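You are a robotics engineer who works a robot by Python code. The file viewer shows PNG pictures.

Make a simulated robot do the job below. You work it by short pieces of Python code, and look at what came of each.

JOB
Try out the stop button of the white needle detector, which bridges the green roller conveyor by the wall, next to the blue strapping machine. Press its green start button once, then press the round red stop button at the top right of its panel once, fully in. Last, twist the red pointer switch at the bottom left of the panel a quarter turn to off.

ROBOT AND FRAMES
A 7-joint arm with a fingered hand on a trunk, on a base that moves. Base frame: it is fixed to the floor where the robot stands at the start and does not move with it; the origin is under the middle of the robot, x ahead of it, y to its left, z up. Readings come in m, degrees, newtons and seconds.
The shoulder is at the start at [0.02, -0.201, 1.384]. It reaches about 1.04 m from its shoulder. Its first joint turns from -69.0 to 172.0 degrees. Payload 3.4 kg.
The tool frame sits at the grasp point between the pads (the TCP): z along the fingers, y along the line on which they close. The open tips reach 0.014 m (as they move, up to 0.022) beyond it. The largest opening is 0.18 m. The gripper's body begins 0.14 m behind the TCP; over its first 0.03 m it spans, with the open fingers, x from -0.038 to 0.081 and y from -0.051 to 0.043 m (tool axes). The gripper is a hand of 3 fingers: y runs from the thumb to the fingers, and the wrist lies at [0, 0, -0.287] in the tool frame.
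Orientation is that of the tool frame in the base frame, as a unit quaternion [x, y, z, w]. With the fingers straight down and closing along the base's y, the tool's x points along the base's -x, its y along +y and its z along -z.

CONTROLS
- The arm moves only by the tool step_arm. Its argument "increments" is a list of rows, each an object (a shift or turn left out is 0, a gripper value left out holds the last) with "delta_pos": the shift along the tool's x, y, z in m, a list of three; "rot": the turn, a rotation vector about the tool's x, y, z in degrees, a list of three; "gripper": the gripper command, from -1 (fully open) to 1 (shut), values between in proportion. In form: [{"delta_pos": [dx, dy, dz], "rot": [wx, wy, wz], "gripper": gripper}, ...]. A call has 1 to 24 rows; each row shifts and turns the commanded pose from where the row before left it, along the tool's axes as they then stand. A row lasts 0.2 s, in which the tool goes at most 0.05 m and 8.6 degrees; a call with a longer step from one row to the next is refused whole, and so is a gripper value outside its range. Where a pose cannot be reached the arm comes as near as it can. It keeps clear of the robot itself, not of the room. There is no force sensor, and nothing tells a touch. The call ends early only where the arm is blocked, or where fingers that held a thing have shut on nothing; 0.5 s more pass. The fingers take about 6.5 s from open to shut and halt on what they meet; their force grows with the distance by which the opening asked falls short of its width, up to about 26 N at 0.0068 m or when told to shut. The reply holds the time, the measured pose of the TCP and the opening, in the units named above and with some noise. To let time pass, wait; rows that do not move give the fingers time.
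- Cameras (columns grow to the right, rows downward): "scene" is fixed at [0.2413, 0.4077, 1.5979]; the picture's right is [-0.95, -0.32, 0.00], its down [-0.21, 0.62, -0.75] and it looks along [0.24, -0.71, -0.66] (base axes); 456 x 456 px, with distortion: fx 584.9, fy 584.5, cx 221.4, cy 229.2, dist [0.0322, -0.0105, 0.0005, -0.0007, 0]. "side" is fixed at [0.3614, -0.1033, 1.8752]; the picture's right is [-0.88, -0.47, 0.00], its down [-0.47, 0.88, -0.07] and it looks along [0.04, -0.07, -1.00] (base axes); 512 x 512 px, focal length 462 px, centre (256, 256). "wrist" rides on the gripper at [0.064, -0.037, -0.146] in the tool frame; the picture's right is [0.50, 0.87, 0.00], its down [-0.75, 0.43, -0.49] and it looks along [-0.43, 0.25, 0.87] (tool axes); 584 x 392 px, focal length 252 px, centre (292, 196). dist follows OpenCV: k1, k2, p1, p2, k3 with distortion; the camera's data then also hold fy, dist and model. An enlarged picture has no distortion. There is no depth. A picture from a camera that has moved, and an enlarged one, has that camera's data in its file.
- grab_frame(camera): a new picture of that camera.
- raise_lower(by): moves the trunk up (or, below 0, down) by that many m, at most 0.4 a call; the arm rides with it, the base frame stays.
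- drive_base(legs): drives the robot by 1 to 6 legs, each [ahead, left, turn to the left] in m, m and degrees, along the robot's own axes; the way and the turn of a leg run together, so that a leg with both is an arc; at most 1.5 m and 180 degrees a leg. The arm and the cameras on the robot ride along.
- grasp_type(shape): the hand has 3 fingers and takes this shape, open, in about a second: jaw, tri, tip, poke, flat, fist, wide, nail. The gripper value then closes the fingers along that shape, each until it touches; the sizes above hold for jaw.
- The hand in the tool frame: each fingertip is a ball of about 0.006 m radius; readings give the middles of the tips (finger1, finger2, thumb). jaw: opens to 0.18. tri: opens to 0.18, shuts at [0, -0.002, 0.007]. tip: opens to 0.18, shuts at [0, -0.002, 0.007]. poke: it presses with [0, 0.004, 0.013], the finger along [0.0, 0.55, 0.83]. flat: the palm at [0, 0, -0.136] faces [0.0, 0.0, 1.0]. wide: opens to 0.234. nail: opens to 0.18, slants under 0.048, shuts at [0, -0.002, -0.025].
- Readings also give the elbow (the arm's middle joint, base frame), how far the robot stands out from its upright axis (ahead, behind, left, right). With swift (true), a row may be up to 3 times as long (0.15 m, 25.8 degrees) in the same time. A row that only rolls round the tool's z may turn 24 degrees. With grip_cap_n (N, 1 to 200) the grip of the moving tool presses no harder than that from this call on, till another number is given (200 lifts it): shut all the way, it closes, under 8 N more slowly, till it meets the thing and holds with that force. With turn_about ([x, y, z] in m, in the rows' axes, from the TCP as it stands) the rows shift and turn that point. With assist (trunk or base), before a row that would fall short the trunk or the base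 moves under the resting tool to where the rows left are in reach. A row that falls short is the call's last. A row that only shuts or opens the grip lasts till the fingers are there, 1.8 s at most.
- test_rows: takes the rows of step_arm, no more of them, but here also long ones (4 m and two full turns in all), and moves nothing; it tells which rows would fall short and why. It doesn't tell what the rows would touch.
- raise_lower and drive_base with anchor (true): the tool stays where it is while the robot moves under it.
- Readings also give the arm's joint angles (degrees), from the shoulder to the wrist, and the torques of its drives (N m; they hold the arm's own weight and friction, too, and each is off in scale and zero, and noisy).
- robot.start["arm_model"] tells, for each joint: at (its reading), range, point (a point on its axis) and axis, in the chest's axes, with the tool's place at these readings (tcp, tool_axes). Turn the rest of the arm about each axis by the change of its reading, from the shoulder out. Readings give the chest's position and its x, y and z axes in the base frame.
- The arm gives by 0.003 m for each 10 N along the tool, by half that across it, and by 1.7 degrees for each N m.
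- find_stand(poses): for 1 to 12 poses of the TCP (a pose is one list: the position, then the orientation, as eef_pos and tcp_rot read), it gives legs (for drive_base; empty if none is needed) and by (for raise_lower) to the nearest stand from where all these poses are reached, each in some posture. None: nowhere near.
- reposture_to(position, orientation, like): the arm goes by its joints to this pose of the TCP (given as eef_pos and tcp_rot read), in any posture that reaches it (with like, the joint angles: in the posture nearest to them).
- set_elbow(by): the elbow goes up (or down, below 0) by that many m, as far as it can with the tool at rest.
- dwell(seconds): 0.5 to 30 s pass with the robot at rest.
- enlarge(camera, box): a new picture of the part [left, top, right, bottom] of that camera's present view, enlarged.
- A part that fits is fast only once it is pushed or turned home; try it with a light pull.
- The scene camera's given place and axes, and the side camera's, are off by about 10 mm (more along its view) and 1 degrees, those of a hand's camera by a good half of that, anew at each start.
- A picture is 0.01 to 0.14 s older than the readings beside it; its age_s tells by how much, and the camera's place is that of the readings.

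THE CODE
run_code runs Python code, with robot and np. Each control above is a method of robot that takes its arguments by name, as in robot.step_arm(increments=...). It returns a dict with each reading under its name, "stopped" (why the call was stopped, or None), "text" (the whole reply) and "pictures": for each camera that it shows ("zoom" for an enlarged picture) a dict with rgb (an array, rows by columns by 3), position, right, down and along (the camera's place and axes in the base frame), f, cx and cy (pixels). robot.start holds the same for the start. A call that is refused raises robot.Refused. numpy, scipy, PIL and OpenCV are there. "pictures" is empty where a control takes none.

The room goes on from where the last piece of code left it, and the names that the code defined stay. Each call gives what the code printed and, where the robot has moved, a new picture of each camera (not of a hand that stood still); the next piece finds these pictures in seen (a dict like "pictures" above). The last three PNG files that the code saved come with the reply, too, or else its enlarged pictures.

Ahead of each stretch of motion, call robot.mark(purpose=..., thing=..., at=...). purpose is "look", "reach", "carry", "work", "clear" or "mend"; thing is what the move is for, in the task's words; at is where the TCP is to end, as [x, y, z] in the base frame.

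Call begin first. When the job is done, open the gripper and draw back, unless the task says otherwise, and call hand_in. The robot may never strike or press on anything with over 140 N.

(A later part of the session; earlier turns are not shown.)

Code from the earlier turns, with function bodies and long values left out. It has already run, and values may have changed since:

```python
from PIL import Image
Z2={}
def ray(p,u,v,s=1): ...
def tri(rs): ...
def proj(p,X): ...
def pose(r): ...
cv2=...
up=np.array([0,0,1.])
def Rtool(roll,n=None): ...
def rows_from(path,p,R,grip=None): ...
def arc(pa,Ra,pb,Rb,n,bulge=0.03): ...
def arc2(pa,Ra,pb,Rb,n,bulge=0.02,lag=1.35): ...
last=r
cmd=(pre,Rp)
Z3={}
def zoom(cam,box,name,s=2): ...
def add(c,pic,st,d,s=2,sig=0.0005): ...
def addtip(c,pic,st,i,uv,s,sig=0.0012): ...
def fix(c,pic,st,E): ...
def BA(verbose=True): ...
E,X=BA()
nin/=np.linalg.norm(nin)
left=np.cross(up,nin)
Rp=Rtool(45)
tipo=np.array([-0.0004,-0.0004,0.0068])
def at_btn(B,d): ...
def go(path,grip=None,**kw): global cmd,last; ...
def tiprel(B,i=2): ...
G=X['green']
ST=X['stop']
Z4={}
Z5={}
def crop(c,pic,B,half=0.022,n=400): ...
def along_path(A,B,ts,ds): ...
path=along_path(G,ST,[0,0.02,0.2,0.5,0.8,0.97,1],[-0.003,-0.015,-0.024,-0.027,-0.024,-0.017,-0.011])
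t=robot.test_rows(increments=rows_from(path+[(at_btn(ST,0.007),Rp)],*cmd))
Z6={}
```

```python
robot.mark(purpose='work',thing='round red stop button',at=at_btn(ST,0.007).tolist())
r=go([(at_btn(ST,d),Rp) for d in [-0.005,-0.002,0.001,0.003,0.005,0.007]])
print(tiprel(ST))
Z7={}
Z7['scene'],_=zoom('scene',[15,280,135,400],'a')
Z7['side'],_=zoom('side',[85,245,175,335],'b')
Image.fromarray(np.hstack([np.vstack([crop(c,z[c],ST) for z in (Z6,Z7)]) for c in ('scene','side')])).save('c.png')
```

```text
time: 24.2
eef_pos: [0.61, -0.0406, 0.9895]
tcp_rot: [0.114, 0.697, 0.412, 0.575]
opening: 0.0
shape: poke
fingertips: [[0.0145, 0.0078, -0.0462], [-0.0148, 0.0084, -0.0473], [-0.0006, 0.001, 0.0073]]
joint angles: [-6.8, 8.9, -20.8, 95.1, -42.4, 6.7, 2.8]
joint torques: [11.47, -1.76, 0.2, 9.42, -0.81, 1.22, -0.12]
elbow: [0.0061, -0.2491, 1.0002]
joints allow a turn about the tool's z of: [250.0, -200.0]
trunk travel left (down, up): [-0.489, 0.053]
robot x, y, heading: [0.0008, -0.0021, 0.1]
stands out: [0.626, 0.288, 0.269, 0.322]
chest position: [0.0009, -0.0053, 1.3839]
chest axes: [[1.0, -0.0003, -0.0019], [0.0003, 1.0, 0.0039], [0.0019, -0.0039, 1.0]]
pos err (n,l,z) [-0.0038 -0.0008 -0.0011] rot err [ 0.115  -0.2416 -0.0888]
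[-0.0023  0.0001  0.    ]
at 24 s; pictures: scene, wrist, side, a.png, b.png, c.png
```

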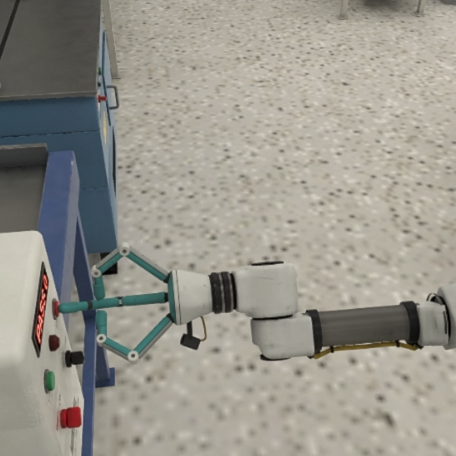

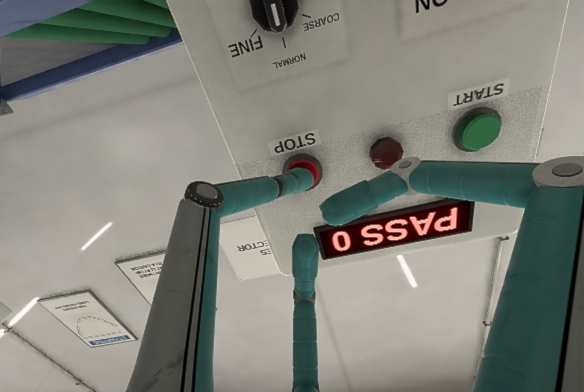

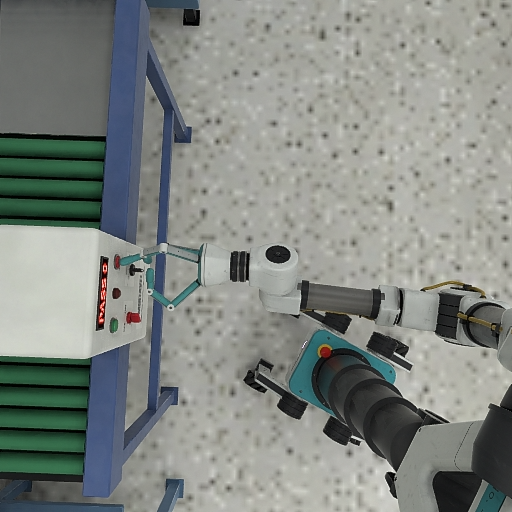

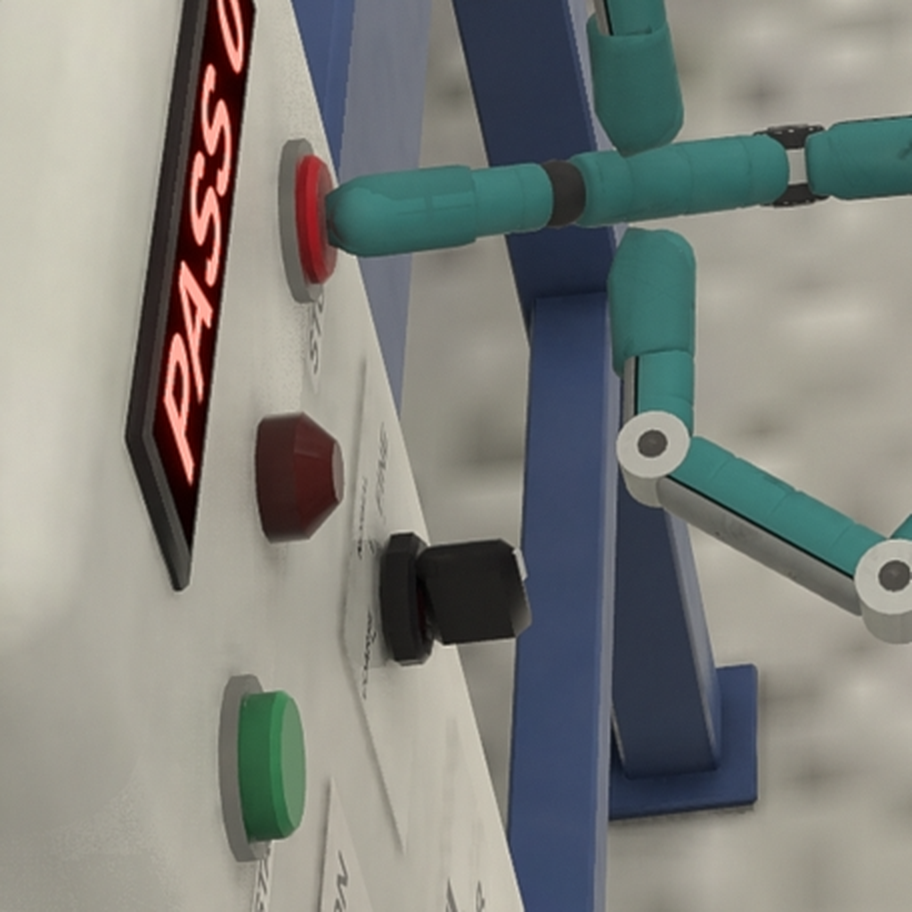

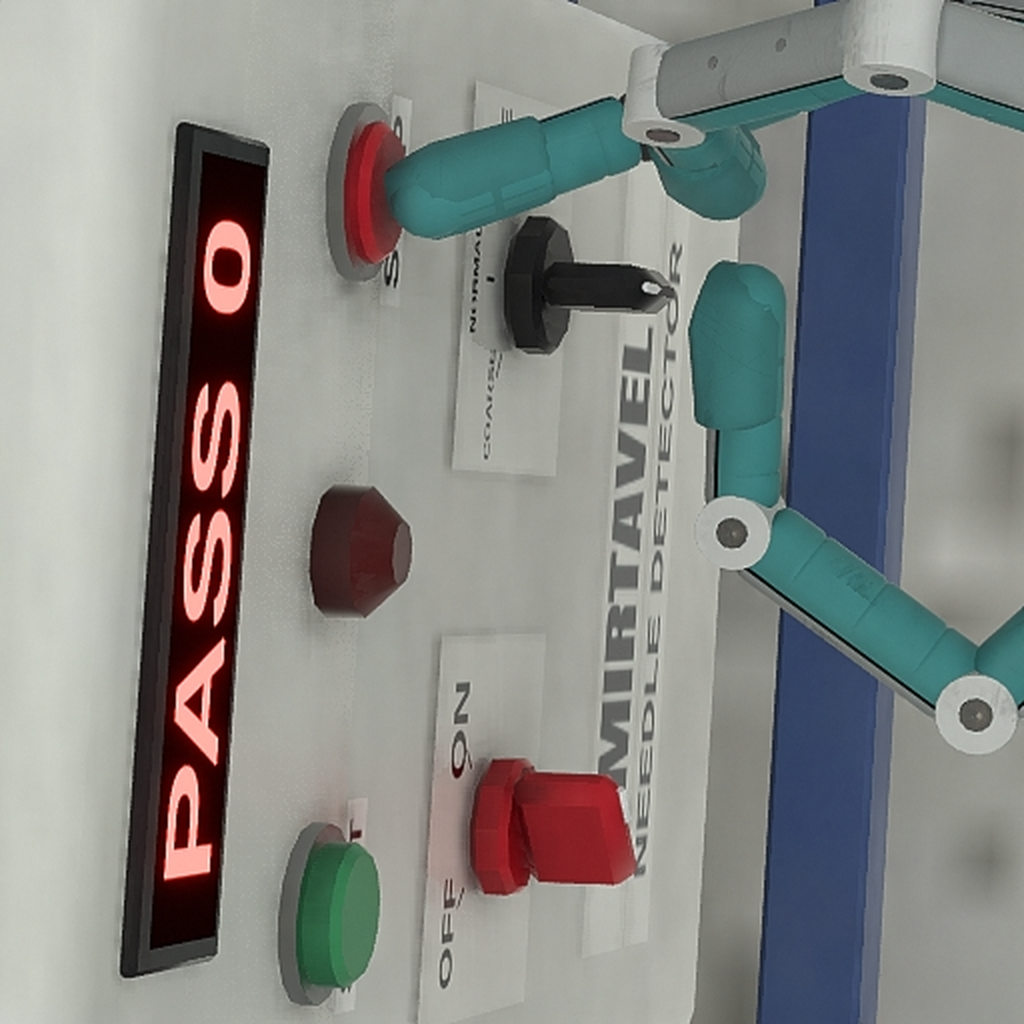

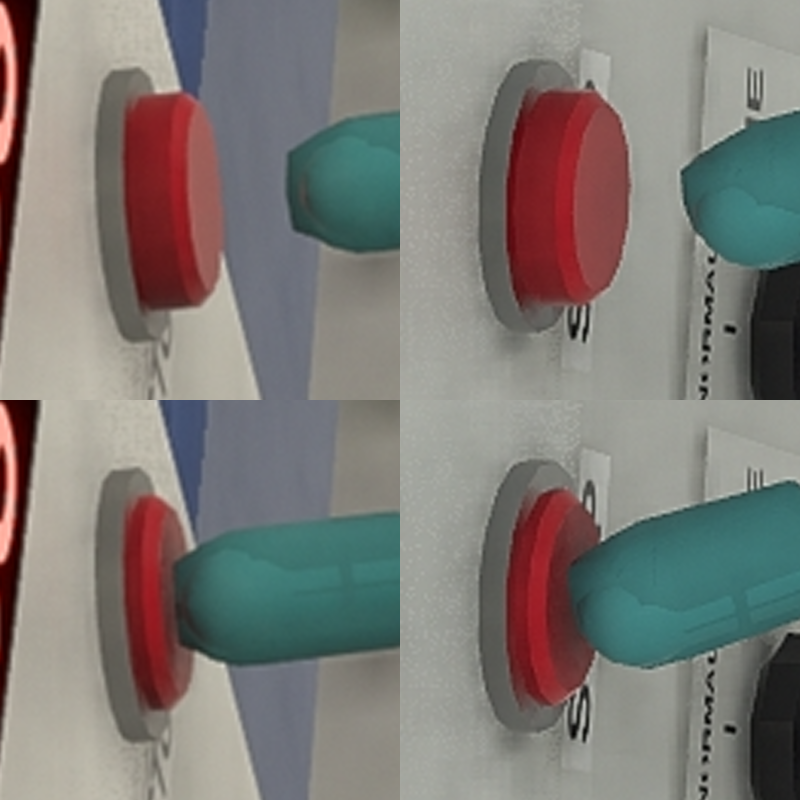

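```python
A=np.array([nin,left,up])
d0=np.mean([X[k]@nin for k in ['rTR','rBR','rTL','rBL']]);print('plane',d0)
def onplane(c,pic,uv,h,s=2):
    o,d=ray(fix(c,pic,None,E),*uv,s);t=(d0-h-o@nin)/(d@nin);return o+t*d
Lc=np.mean([X[k] for k in ['rTR','rBR','rTL','rBL']],0);print('label centre',A@Lc,'mark',A@(X['rmark']-Lc))
for nm,uv,h in [('on1',(476,494),0),('on2',(457,538),0),('off1',(668,433),0),('off2',(709,460),0)]+[('disc',q,0.005) for q in [(403,341),(658,356),(573,487),(489,200),(424,252),(636,441),(635,264)]]+[('blade',q,0.022) for q in [(560,186),(510,203),(609,258),(420,432),(512,477),(452,491)]]:
    print(nm,A@(onplane('wrist',Z3['ws'],uv,h)-Lc))
# blade thickness and height from the like black knob seen edge-on in the side camera
q=fix('side',Z2['side'],None,E);z=(Lc-q['position'])@q['along'];print('thick',47/2*z/q['f'],'len',(731-610)/2*z/q['f'])
K=Lc.copy()
def at_sw(h,roll): return (K-h*nin,Rtool(roll))
for r0 in (45,225,-135):
    path=[(at_btn(ST,-0.02),Rp),(at_btn(ST,-0.04)+0.02*left-0.02*up,Rp),at_sw(0.07,45 if r0==45 else 45+(r0-45)*0.5),at_sw(0.06,r0),at_sw(0.021,r0)]+[at_sw(0.021,r0-a) for a in range(10,101,10)]+[at_sw(0.06,r0-95),at_sw(0.12,r0-95)]
    print(r0,robot.test_rows(increments=rows_from(path,*cmd))['text'])
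```

```text
plane 0.5443659053785542
label centre [ 0.5444 -0.1991  0.8906] mark [-0.0271 -0.005   0.0048]
on1 [ 0.     -0.0111  0.0108]
on2 [ 0.     -0.0145  0.0142]
off1 [0.     0.0106 0.0106]
off2 [0.     0.0141 0.0142]
disc [-0.005  -0.0128 -0.0042]
disc [-0.005   0.012   0.0038]
disc [-0.005  -0.0001  0.0128]
disc [-0.005  -0.0003 -0.0132]
disc [-0.005  -0.0081 -0.0108]
disc [-0.005   0.0075  0.0105]
disc [-0.005   0.0121 -0.0044]
blade [-0.022   0.0084 -0.0106]
blade [-0.022   0.0036 -0.0106]
blade [-0.022   0.0111 -0.0042]
blade [-0.022  -0.0108  0.0045]
blade [-0.022  -0.0035  0.0105]
blade [-0.022  -0.0096  0.0101]
thick 0.008690402997973856 len 0.02237316516499652
45 every row is in reach
fingertips at the last pose, as now bent (base frame): [[0.431, -0.013, 0.875], [0.42, 0.006, 0.893], [0.475, 0.017, 0.89]]
225 every row is in reach
fingertips at the last pose, as now bent (base frame): [[0.425, -0.003, 0.905], [0.434, -0.022, 0.888], [0.476, 0.015, 0.891]]
-135 would fall short: row 4, 5, 6, 7, 8, 9, 10, 11, 12, 13, 14, 15, 16, 17 (row 4: the arm would meet the robot's body; short by 0.004 m and 32.0 degrees; another posture of the arm reaches the last pose; with assist the robot looks for a place from which the rows are in reach)
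fingertips at the last pose, as now bent (base frame): [[0.425, -0.003, 0.905], [0.434, -0.022, 0.888], [0.476, 0.015, 0.891]]
at 24 s; pictures: scene, wrist, side
```

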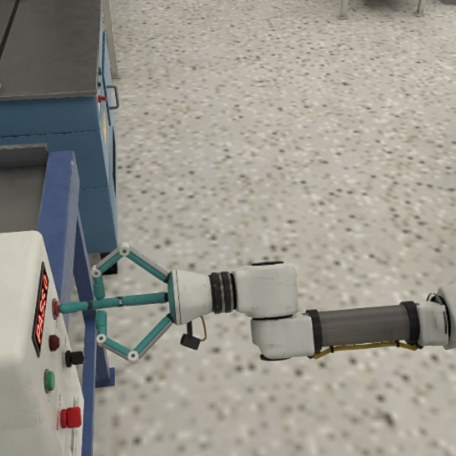

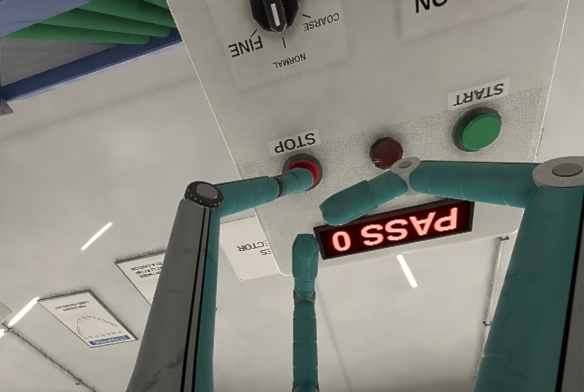

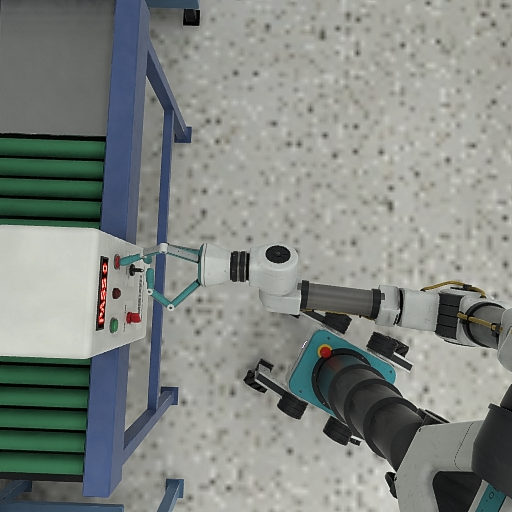

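```python
mid=at_btn(ST,-0.045)+0.012*left-0.012*up
robot.mark(purpose='clear',thing='round red stop button',at=mid.tolist())
r=go([(at_btn(ST,-0.004),Rp),(at_btn(ST,-0.02),Rp),(at_btn(ST,-0.036)+0.004*left-0.004*up,Rp),(mid,Rp)])
print('h',d0-np.array(r['eef_pos'])@nin)
tgt=K-0.052*nin
robot.mark(purpose='reach',thing='red pointer switch',at=tgt.tolist())
r=robot.grasp_type(shape='jaw');print(r['text']);last=r
n=16;ts=(1-np.cos(np.pi*np.arange(1,n+1)/n))/2
path=[(mid+(tgt-mid)*t-0.005*np.sin(np.pi*t)*nin,Rp) for t in ts]
r=go(path,grip=0.55)
for i in range(3): print(tiprel(K,i))
```

```text
time: 25.4
eef_pos: [0.5613, -0.0492, 0.9794]
tcp_rot: [0.114, 0.697, 0.412, 0.575]
opening: 0.0
shape: poke
fingertips: [[0.0145, 0.0078, -0.0462], [-0.0148, 0.0084, -0.0473], [0.0006, 0.0003, 0.0079]]
joint angles: [-14.7, 8.3, -18.2, 99.8, -42.9, 9.9, 0.4]
joint torques: [5.04, 0.48, 1.9, 8.23, -0.51, 0.68, -0.18]
elbow: [-0.0474, -0.2457, 1.0075]
joints allow a turn about the tool's z of: [290.0, -190.0]
trunk travel left (down, up): [-0.489, 0.053]
robot x, y, heading: [0.001, -0.002, 0.1]
stands out: [0.578, 0.288, 0.269, 0.316]
chest position: [0.0021, -0.0047, 1.3827]
chest axes: [[1.0, 0.0, -0.0024], [0.0, 1.0, 0.0028], [0.0024, -0.0028, 1.0]]
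pos err (n,l,z) [0.0008 0.0013 0.0008] rot err [ 0.115  -0.2416 -0.0888]
h 0.06443242261911092
time: 26.3
eef_pos: [0.5613, -0.0494, 0.9791]
tcp_rot: [0.114, 0.697, 0.412, 0.575]
opening: 0.1765
shape: jaw
fingertips: [[0.0794, 0.0454, 0.0084], [-0.0794, 0.0451, 0.0081], [-0.0005, -0.0966, 0.0082]]
joint angles: [-14.7, 8.3, -18.1, 99.7, -42.9, 10.0, 0.3]
joint torques: [5.23, 1.45, 1.78, 8.57, -0.54, 0.56, -0.09]
elbow: [-0.0492, -0.2473, 1.0083]
trunk travel left (down, up): [-0.489, 0.053]
robot x, y, heading: [0.0009, -0.002, 0.1]
stands out: [0.607, 0.288, 0.269, 0.316]
chest position: [0.0021, -0.0048, 1.3827]
chest axes: [[1.0, 0.0, -0.0025], [0.0, 1.0, 0.0029], [0.0025, -0.0029, 1.0]]
time: 30.4
eef_pos: [0.5301, 0.0435, 0.8919]
tcp_rot: [0.114, 0.697, 0.412, 0.575]
opening: 0.0397
shape: jaw
fingertips: [[0.0223, 0.0126, 0.0068], [-0.0237, 0.0133, 0.0084], [-0.0005, -0.0268, 0.007]]
joint angles: [-16.8, -6.9, -18.5, 85.4, -32.0, 19.5, -26.4]
joint torques: [4.4, -4.2, -1.88, 8.09, -0.69, 0.75, -0.11]
elbow: [-0.058, -0.1435, 1.0124]
joints allow a turn about the tool's z of: [290.0, 0.0]
trunk travel left (down, up): [-0.489, 0.053]
robot x, y, heading: [0.0009, -0.002, 0.1]
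stands out: [0.556, 0.289, 0.269, 0.27]
chest position: [0.0018, -0.0031, 1.3831]
chest axes: [[1.0, 0.0, -0.0023], [0.0, 1.0, 0.0021], [0.0023, -0.0021, 1.0]]
pos err (n,l,z) [0.0012 0.0008 0.0013] rot err [ 0.115  -0.2416 -0.0888]
[-0.0439  0.0254 -0.0056]
[-0.0425 -0.0066  0.0275]
[-0.0439 -0.0186 -0.0172]
at 30 s; pictures: scene, wrist, side
```

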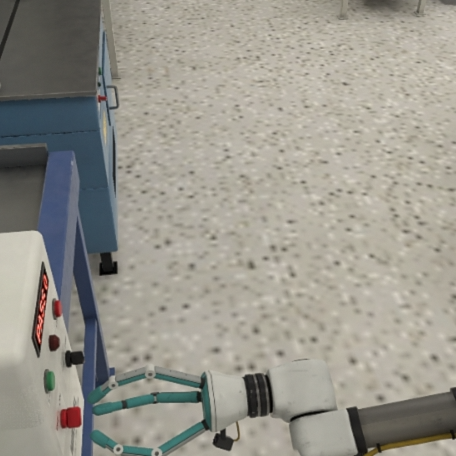

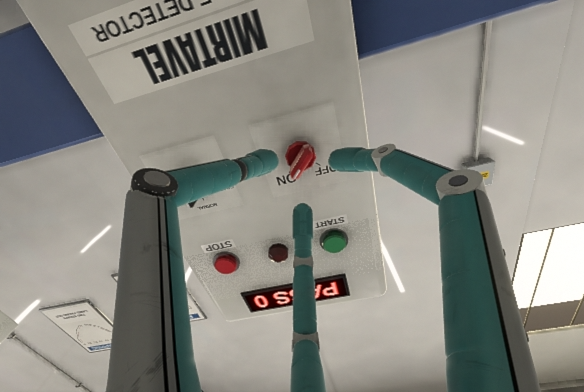

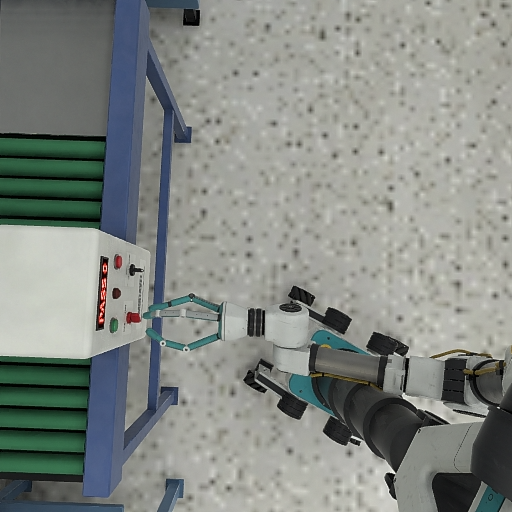

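```python
S3=last
path=[at_sw(0.035,45),at_sw(0.023,45)]+[at_sw(0.023,45-a) for a in np.arange(6,103,6)]+[at_sw(0.06,-50),at_sw(0.11,-50)]
print(robot.test_rows(increments=rows_from(path,*cmd))['text'])
Z8={}
Z8['wrist'],_=zoom('wrist',[210,95,400,222],'a')
Z8['side'],_=zoom('side',[100,275,186,361],'b')
Z8['scene'],_=zoom('scene',[35,356,135,456],'c')
q=fix('wrist',Z8['wrist'],None,E)
for k in ['rTR','rTL','rBR','rBL','rmark']: print(k,2*proj(q,X[k]))
```

```text
every row is in reach
fingertips at the last pose, as now bent (base frame): [[0.488, 0.012, 0.866], [0.474, 0.044, 0.895], [0.492, 0.005, 0.911]]
rTR [392.8715 628.6863]
rTL [846.6352 523.4969]
rBR [236.6168 187.7831]
rBL [763.6035  46.517 ]
rmark [534.3058 486.2516]
at 30 s; pictures: scene, wrist, side, a.png, b.png, c.png
```

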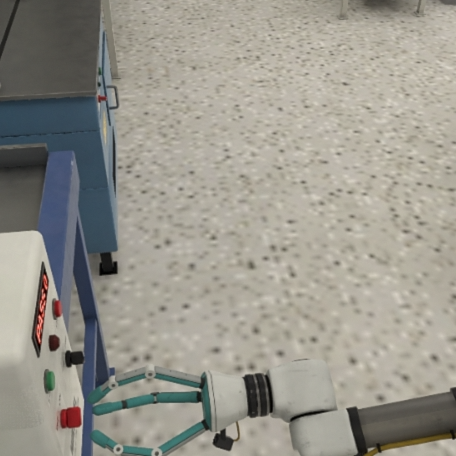

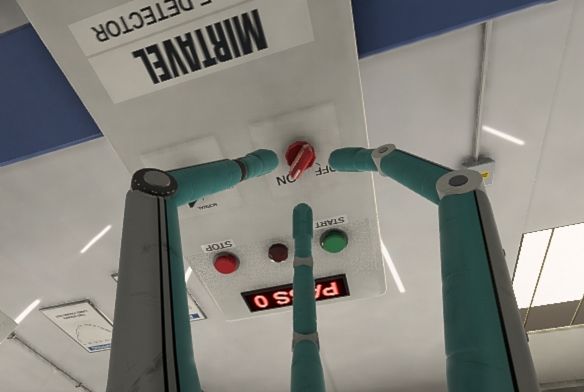

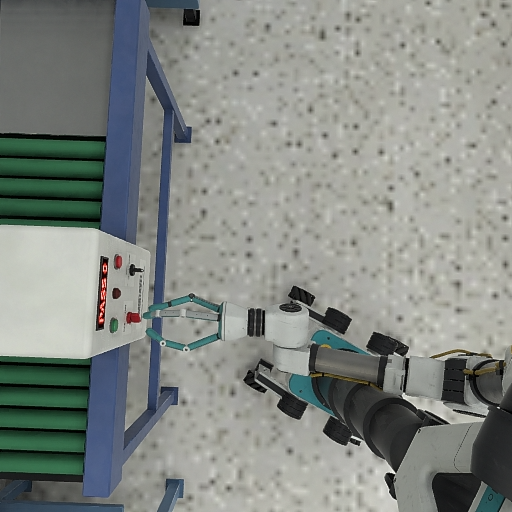

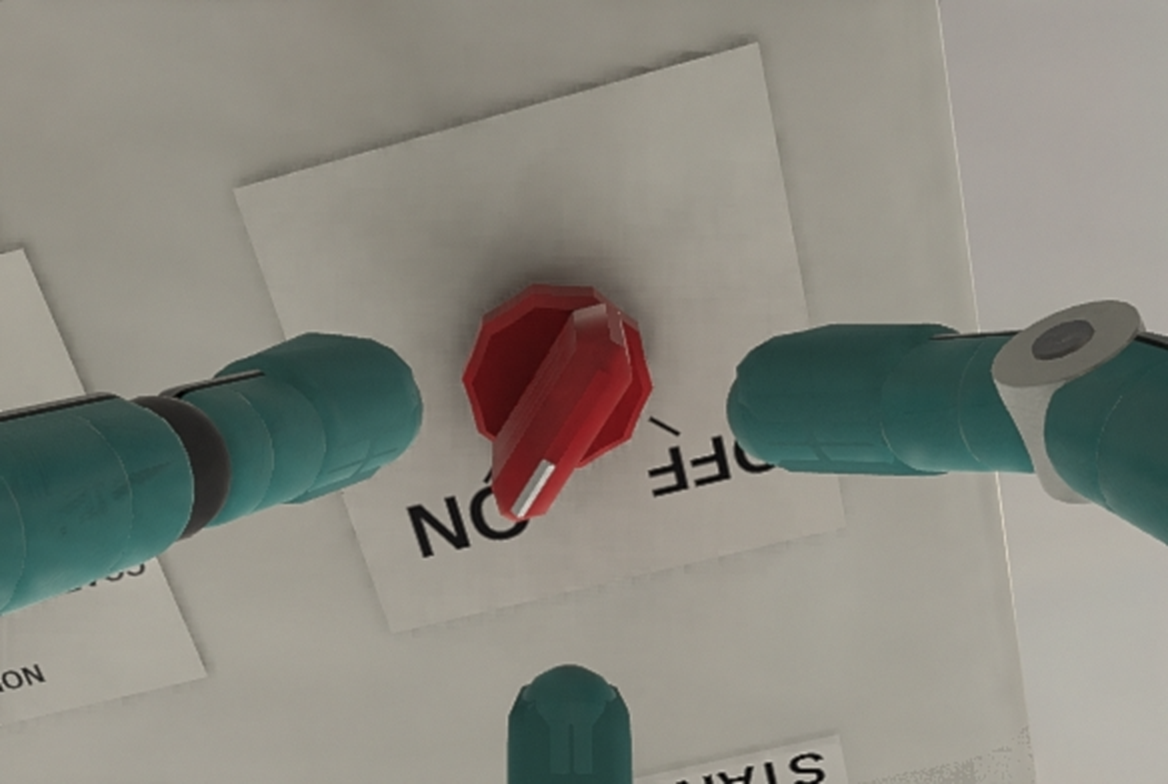

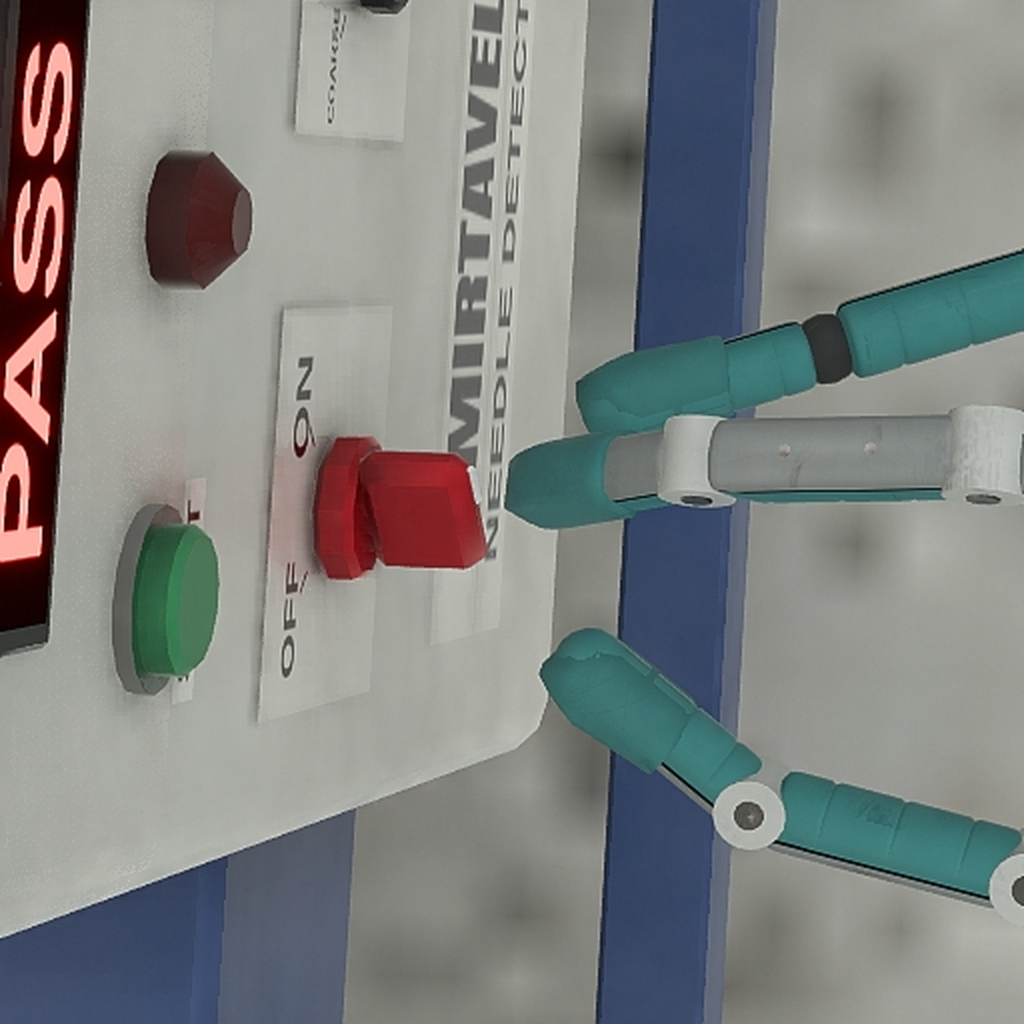

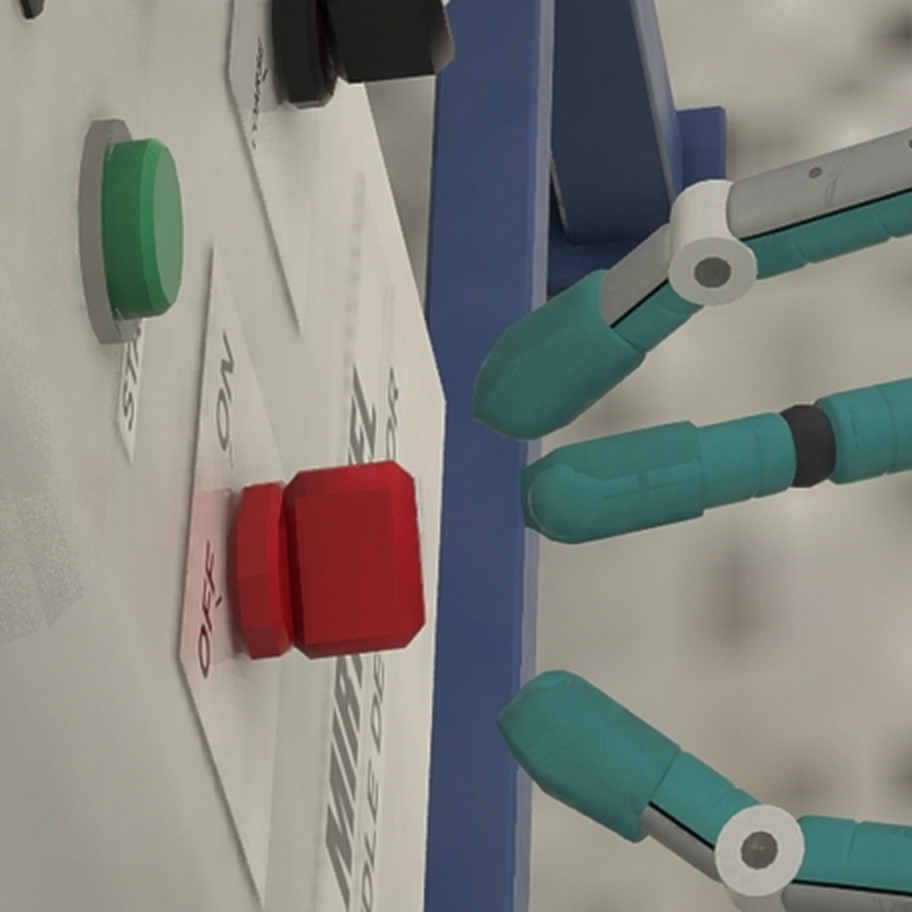

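```python
K=Lc-0.0007*left-0.0007*up
robot.mark(purpose='reach',thing='red pointer switch',at=at_sw(0.0235,45)[0].tolist())
path=[at_sw(h,45) for h in [0.042,0.032,0.026,0.0235,0.0235,0.0235]]
r=go(path,grip=[0.55,0.58,0.6,0.62,1,1],grip_cap_n=20)
for i in range(3): print(tiprel(Lc,i))
Z9={}
Z9['wrist'],_=zoom('wrist',[210,115,400,242],'a')
Z9['side'],_=zoom('side',[100,275,186,361],'b')
Z9['scene'],_=zoom('scene',[35,356,135,456],'c')
```

```text
time: 33.5
eef_pos: [0.5558, 0.0567, 0.8908]
tcp_rot: [0.114, 0.697, 0.412, 0.575]
opening: 0.0111
shape: jaw
fingertips: [[0.0033, 0.0061, 0.0041], [-0.005, 0.0063, 0.0045], [-0.0007, -0.0082, 0.0066]]
joint angles: [-13.0, -8.3, -18.6, 82.0, -31.6, 18.8, -26.9]
joint torques: [3.6, -3.93, -0.45, 7.28, -0.51, 0.33, -0.09]
elbow: [-0.0354, -0.1328, 1.006]
joints allow a turn about the tool's z of: [290.0, 0.0]
trunk travel left (down, up): [-0.489, 0.053]
robot x, y, heading: [0.0009, -0.002, 0.1]
stands out: [0.574, 0.289, 0.269, 0.27]
chest position: [0.0009, -0.0013, 1.3845]
chest axes: [[1.0, 0.0, -0.0025], [0.0, 1.0, 0.0015], [0.0025, -0.0015, 1.0]]
pos err (n,l,z) [0.0015 0.0018 0.0009] rot err [ 0.115  -0.2416 -0.0888]
[-0.0178  0.0077  0.0022]
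[-0.0175  0.002   0.0082]
[-0.0154 -0.0053 -0.0051]
at 34 s; pictures: scene, wrist, side, a.png, b.png, c.png
```

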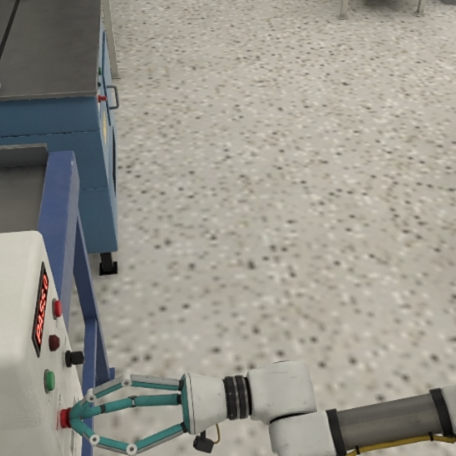

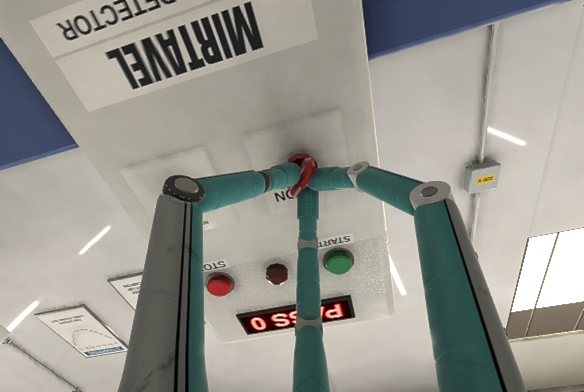

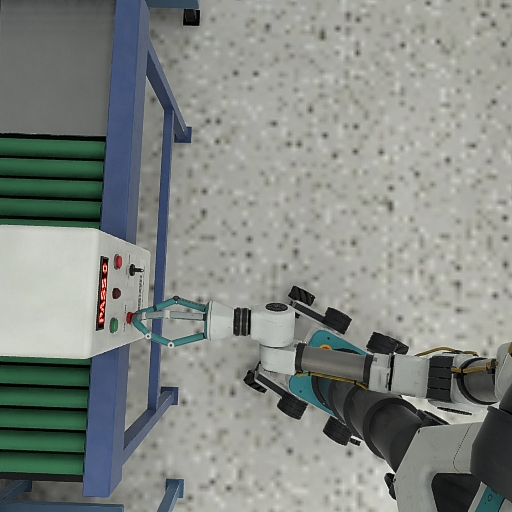

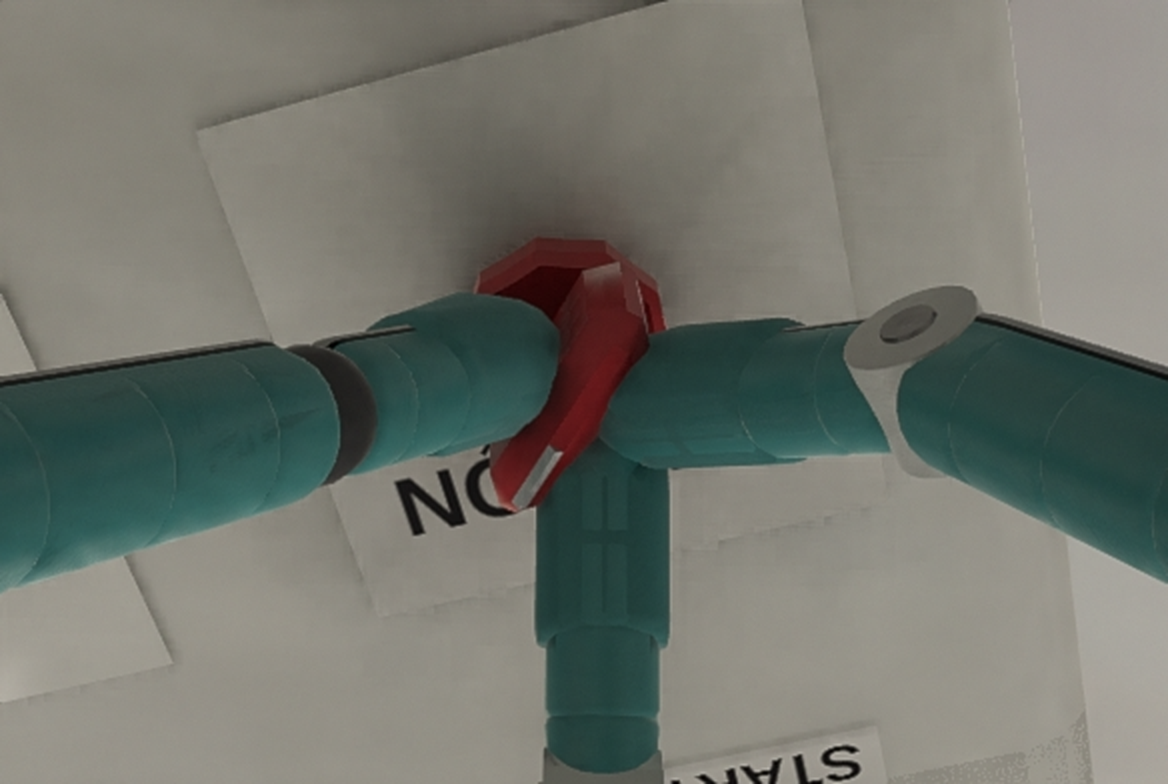

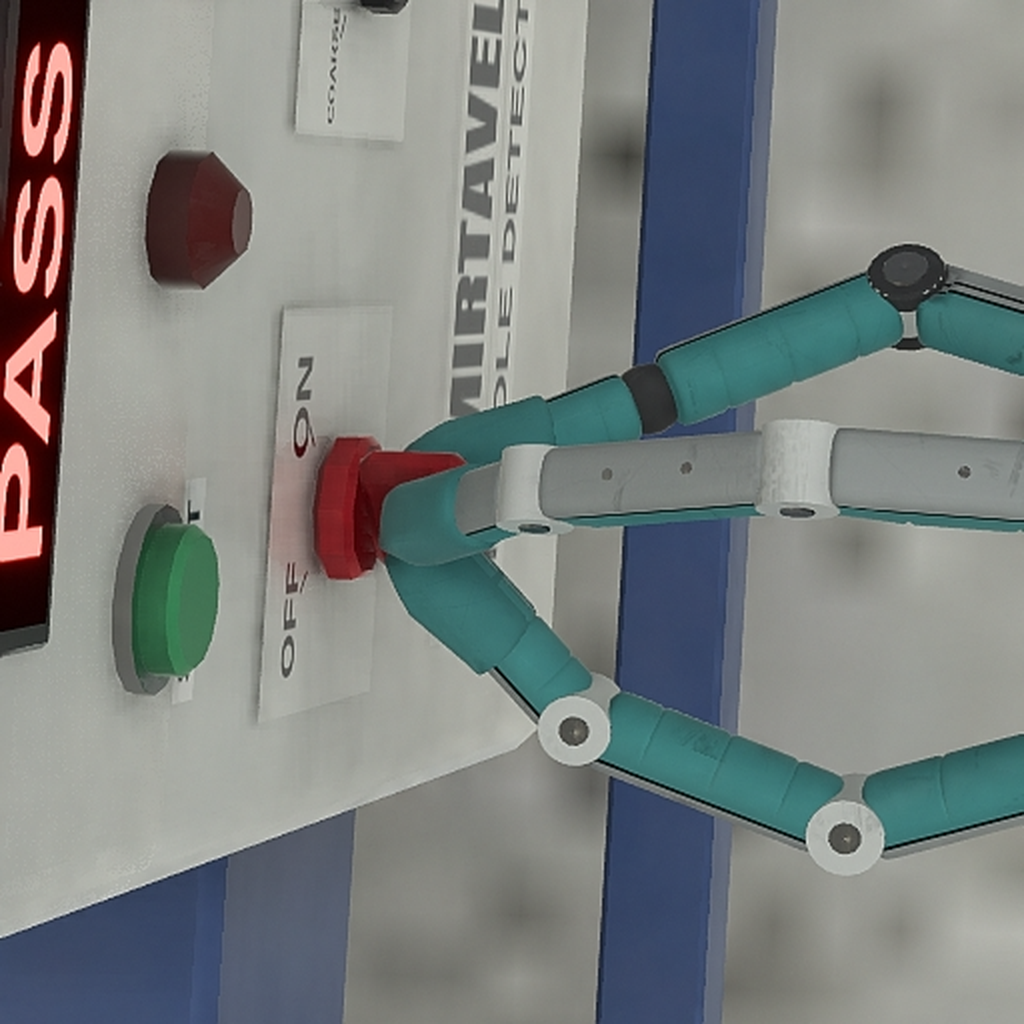

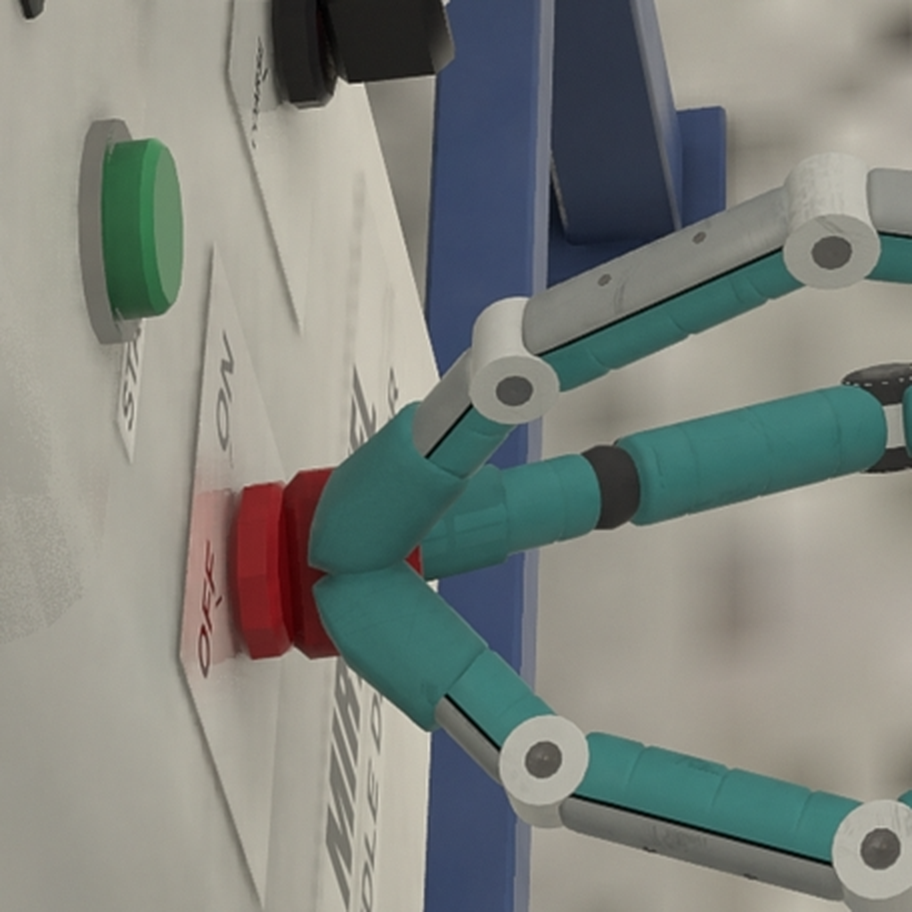

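```python
path=[at_sw(0.0235,45-a) for a in [3,8,15,22.5,30,37.5,45,52.5,60,67.5,75,82,87,90]]
t=robot.test_rows(increments=rows_from(path,*cmd));print(t['text'])
assert 'every row is in reach' in t['text']
robot.mark(purpose='work',thing='red pointer switch',at=path[-1][0].tolist())
r=go(path)
for i in range(3): print(tiprel(Lc,i))
Z10={}
Z10['wrist'],_=zoom('wrist',[210,115,400,242],'a')
Z10['side'],_=zoom('side',[100,275,186,361],'b')
Z10['scene'],_=zoom('scene',[35,356,135,456],'c')
```

```text
every row is in reach
fingertips at the last pose, as now bent (base frame): [[0.559, 0.059, 0.883], [0.557, 0.065, 0.889], [0.564, 0.053, 0.896]]
time: 37.0
eef_pos: [0.5544, 0.0577, 0.8884]
tcp_rot: [-0.416, 0.573, -0.113, 0.697]
opening: 0.0111
shape: jaw
fingertips: [[0.0034, 0.0051, 0.0046], [-0.0064, 0.0036, 0.0051], [-0.0008, -0.0101, 0.0062]]
joint angles: [-13.1, -8.7, -17.7, 81.5, -34.4, 19.4, -114.7]
joint torques: [5.32, -5.11, 0.01, 8.81, -0.58, 1.18, -0.18]
elbow: [-0.0393, -0.1341, 1.01]
joints allow a turn about the tool's z of: [360.0, 0.0]
trunk travel left (down, up): [-0.489, 0.053]
robot x, y, heading: [0.0009, -0.002, 0.1]
stands out: [0.574, 0.289, 0.269, 0.269]
chest position: [0.0033, -0.0015, 1.3833]
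chest axes: [[1.0, 0.0, -0.0029], [0.0, 1.0, 0.0008], [0.0029, -0.0008, 1.0]]
pos err (n,l,z) [ 0.0007  0.0033 -0.0015] rot err [-0.2448 -0.0177 -0.1889]
[-0.0182  0.0038 -0.0082]
[-0.0177  0.0097 -0.0002]
[-0.0165 -0.004   0.0055]
at 37 s; pictures: scene, wrist, side, a.png, b.png, c.png
```

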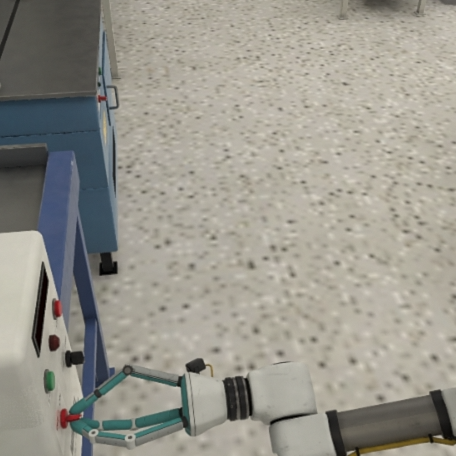

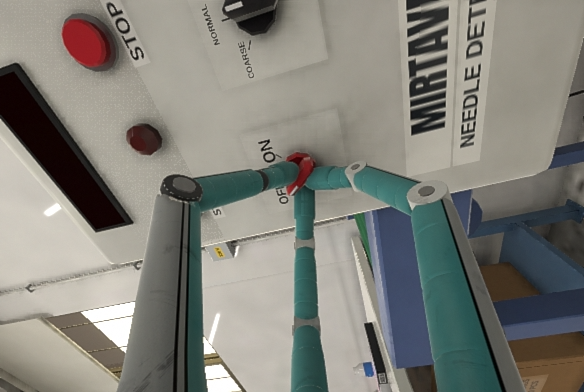

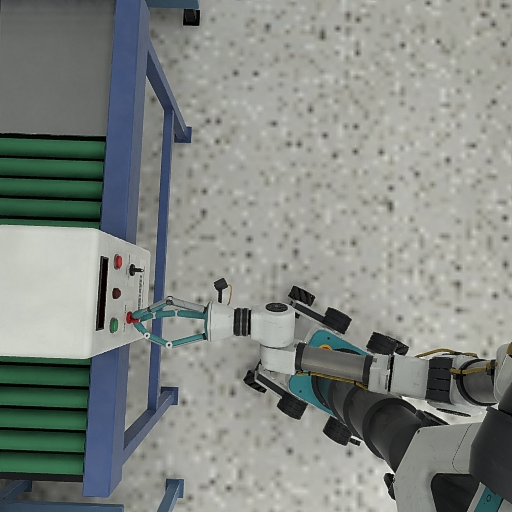

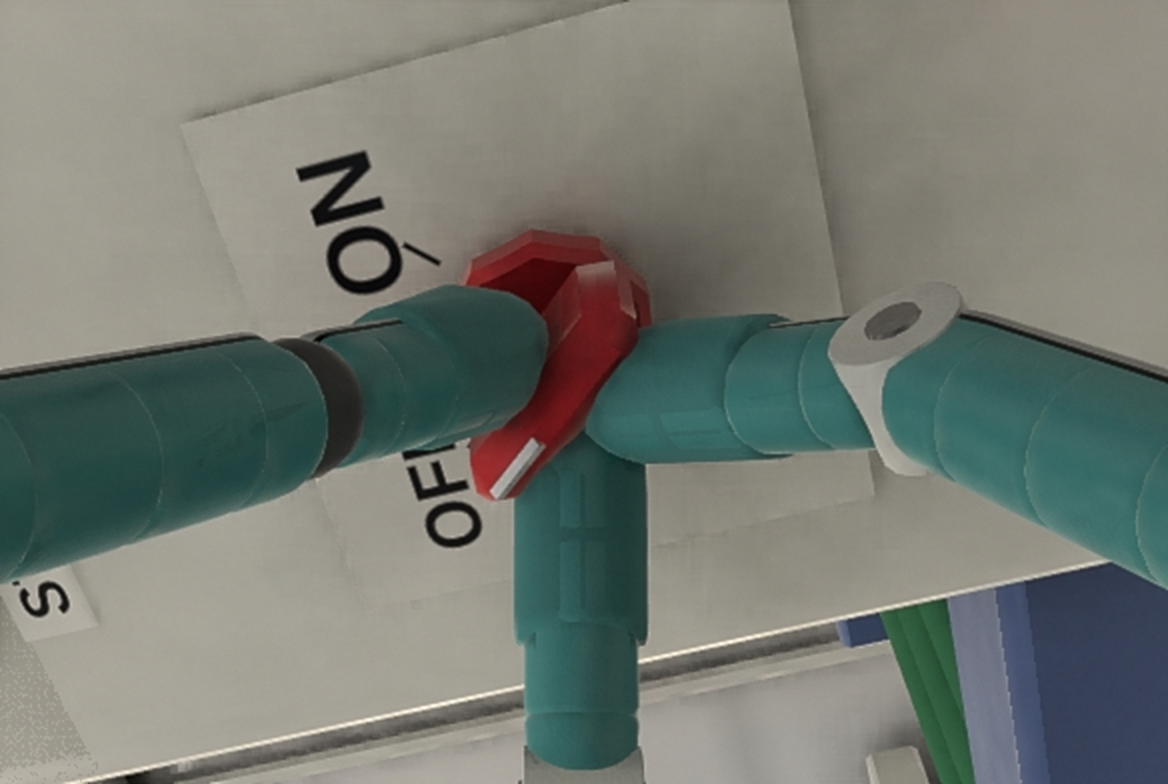

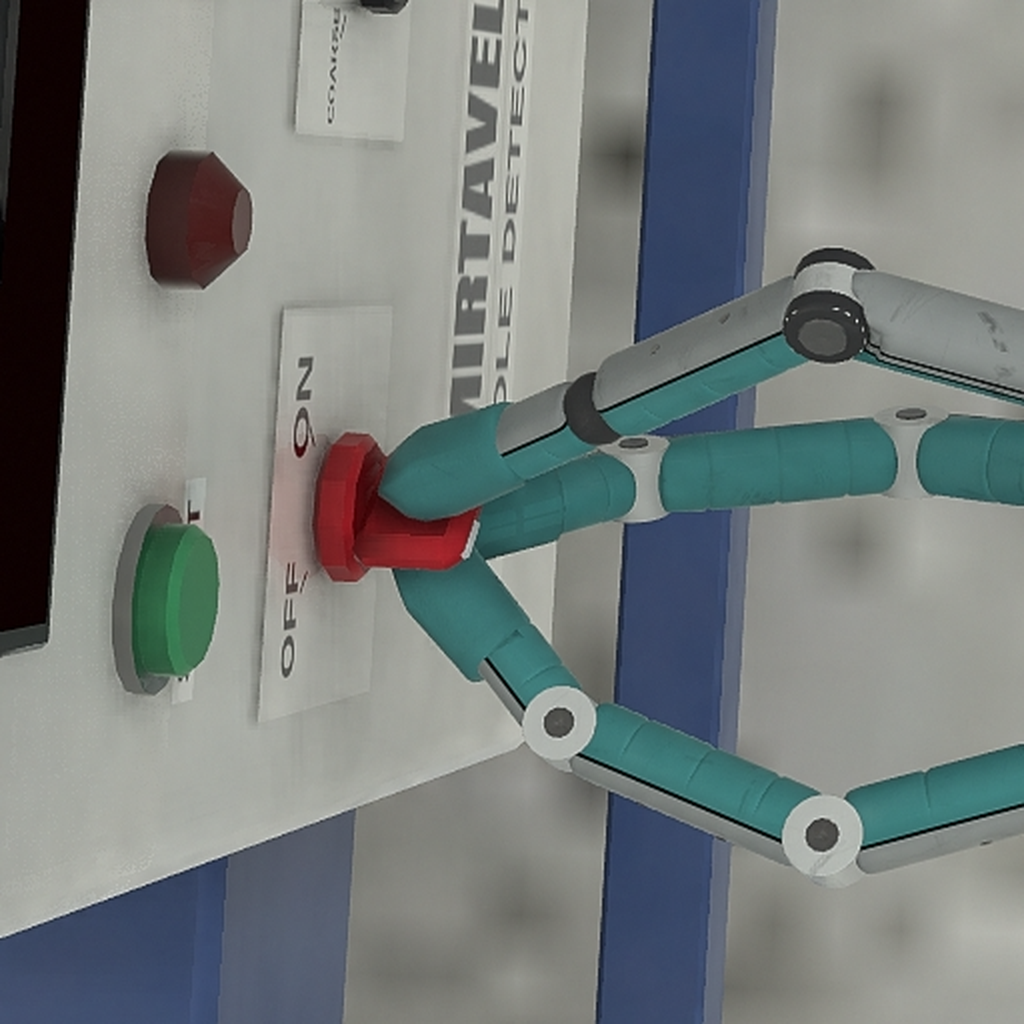

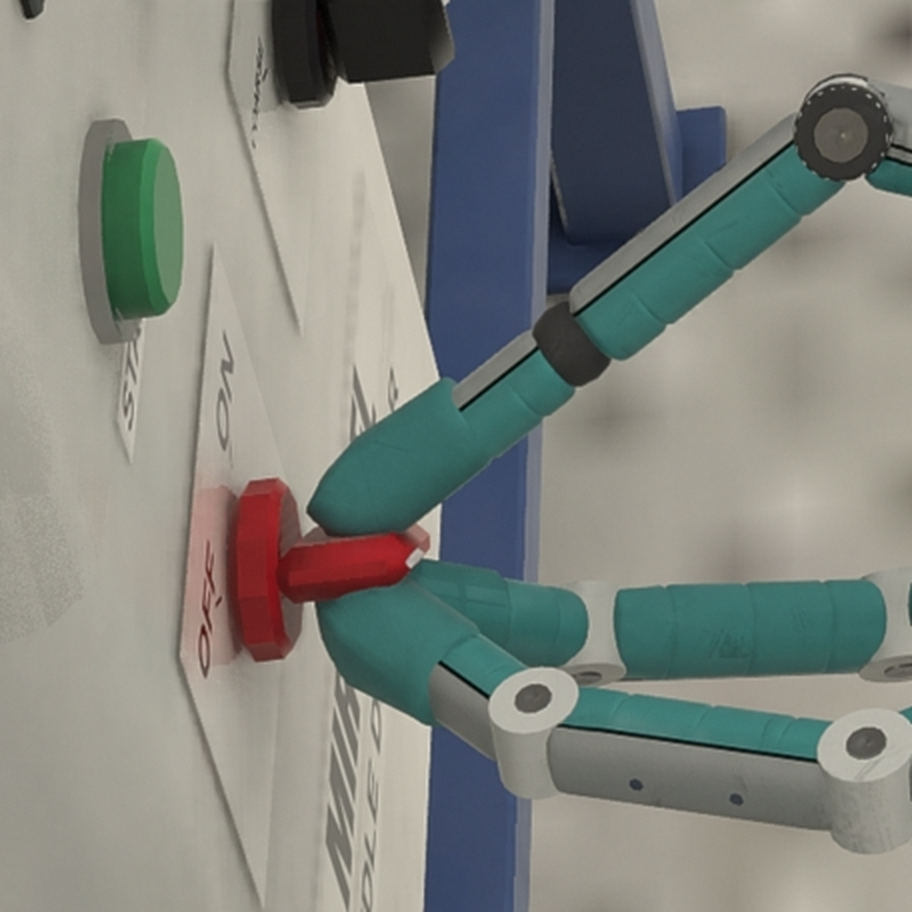

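```python
def ang(pic,a,b):
    d=A@(onplane('wrist',pic,b,0.027)-onplane('wrist',pic,a,0.027));return np.degrees(np.arctan2(d[1],d[2]))
print(ang(Z9['wrist'],(554,452),(519,505)),ang(Z10['wrist'],(538,443),(497,493)))
print(ang(Z9['wrist'],(622,345),(519,505)),ang(Z10['wrist'],(615,345),(497,493)))
```

```text
-44.45910217381066 39.435836109041794
-43.83358875061883 40.190150801561614
at 37 s; pictures: none, as the robot has not moved
```

```python
path=[at_sw(0.0235,a) for a in [-48,-50.5]]
robot.mark(purpose='work',thing='red pointer switch',at=path[-1][0].tolist())
r=go(path)
Z11={}
Z11['wrist'],_=zoom('wrist',[210,115,400,242],'a')
Rr=cmd[1]
out=[(K-h*nin-s*left,Rr) for h,s in [(0.0235,0),(0.032,0),(0.05,0),(0.075,0.003),(0.1,0.012),(0.12,0.025),(0.13,0.035)]]
print(robot.test_rows(increments=rows_from(out,*cmd))['text'])
```

```text
time: 38.1
eef_pos: [0.5544, 0.0577, 0.888]
tcp_rot: [-0.442, 0.554, -0.147, 0.69]
opening: 0.0115
shape: jaw
fingertips: [[0.0034, 0.0051, 0.0046], [-0.0064, 0.0036, 0.0051], [-0.0008, -0.0101, 0.0062]]
joint angles: [-13.3, -9.6, -16.7, 81.1, -36.6, 20.0, -118.9]
joint torques: [5.41, -4.13, 0.24, 8.74, -0.42, 0.96, -0.12]
elbow: [-0.0384, -0.1281, 1.0087]
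joints allow a turn about the tool's z of: [360.0, 0.0]
trunk travel left (down, up): [-0.489, 0.053]
robot x, y, heading: [0.0009, -0.002, 0.1]
stands out: [0.574, 0.289, 0.269, 0.27]
chest position: [0.0032, -0.0013, 1.3833]
chest axes: [[1.0, 0.0, -0.0029], [0.0, 1.0, 0.0007], [0.0029, -0.0007, 1.0]]
pos err (n,l,z) [ 0.0007  0.0033 -0.0019] rot err [-0.1843  0.1882 -0.1107]
every row is in reach
fingertips at the last pose, as now bent (base frame): [[0.481, -0.021, 0.883], [0.477, -0.015, 0.891], [0.484, -0.026, 0.898]]
at 38 s; pictures: scene, wrist, side, a.png
```

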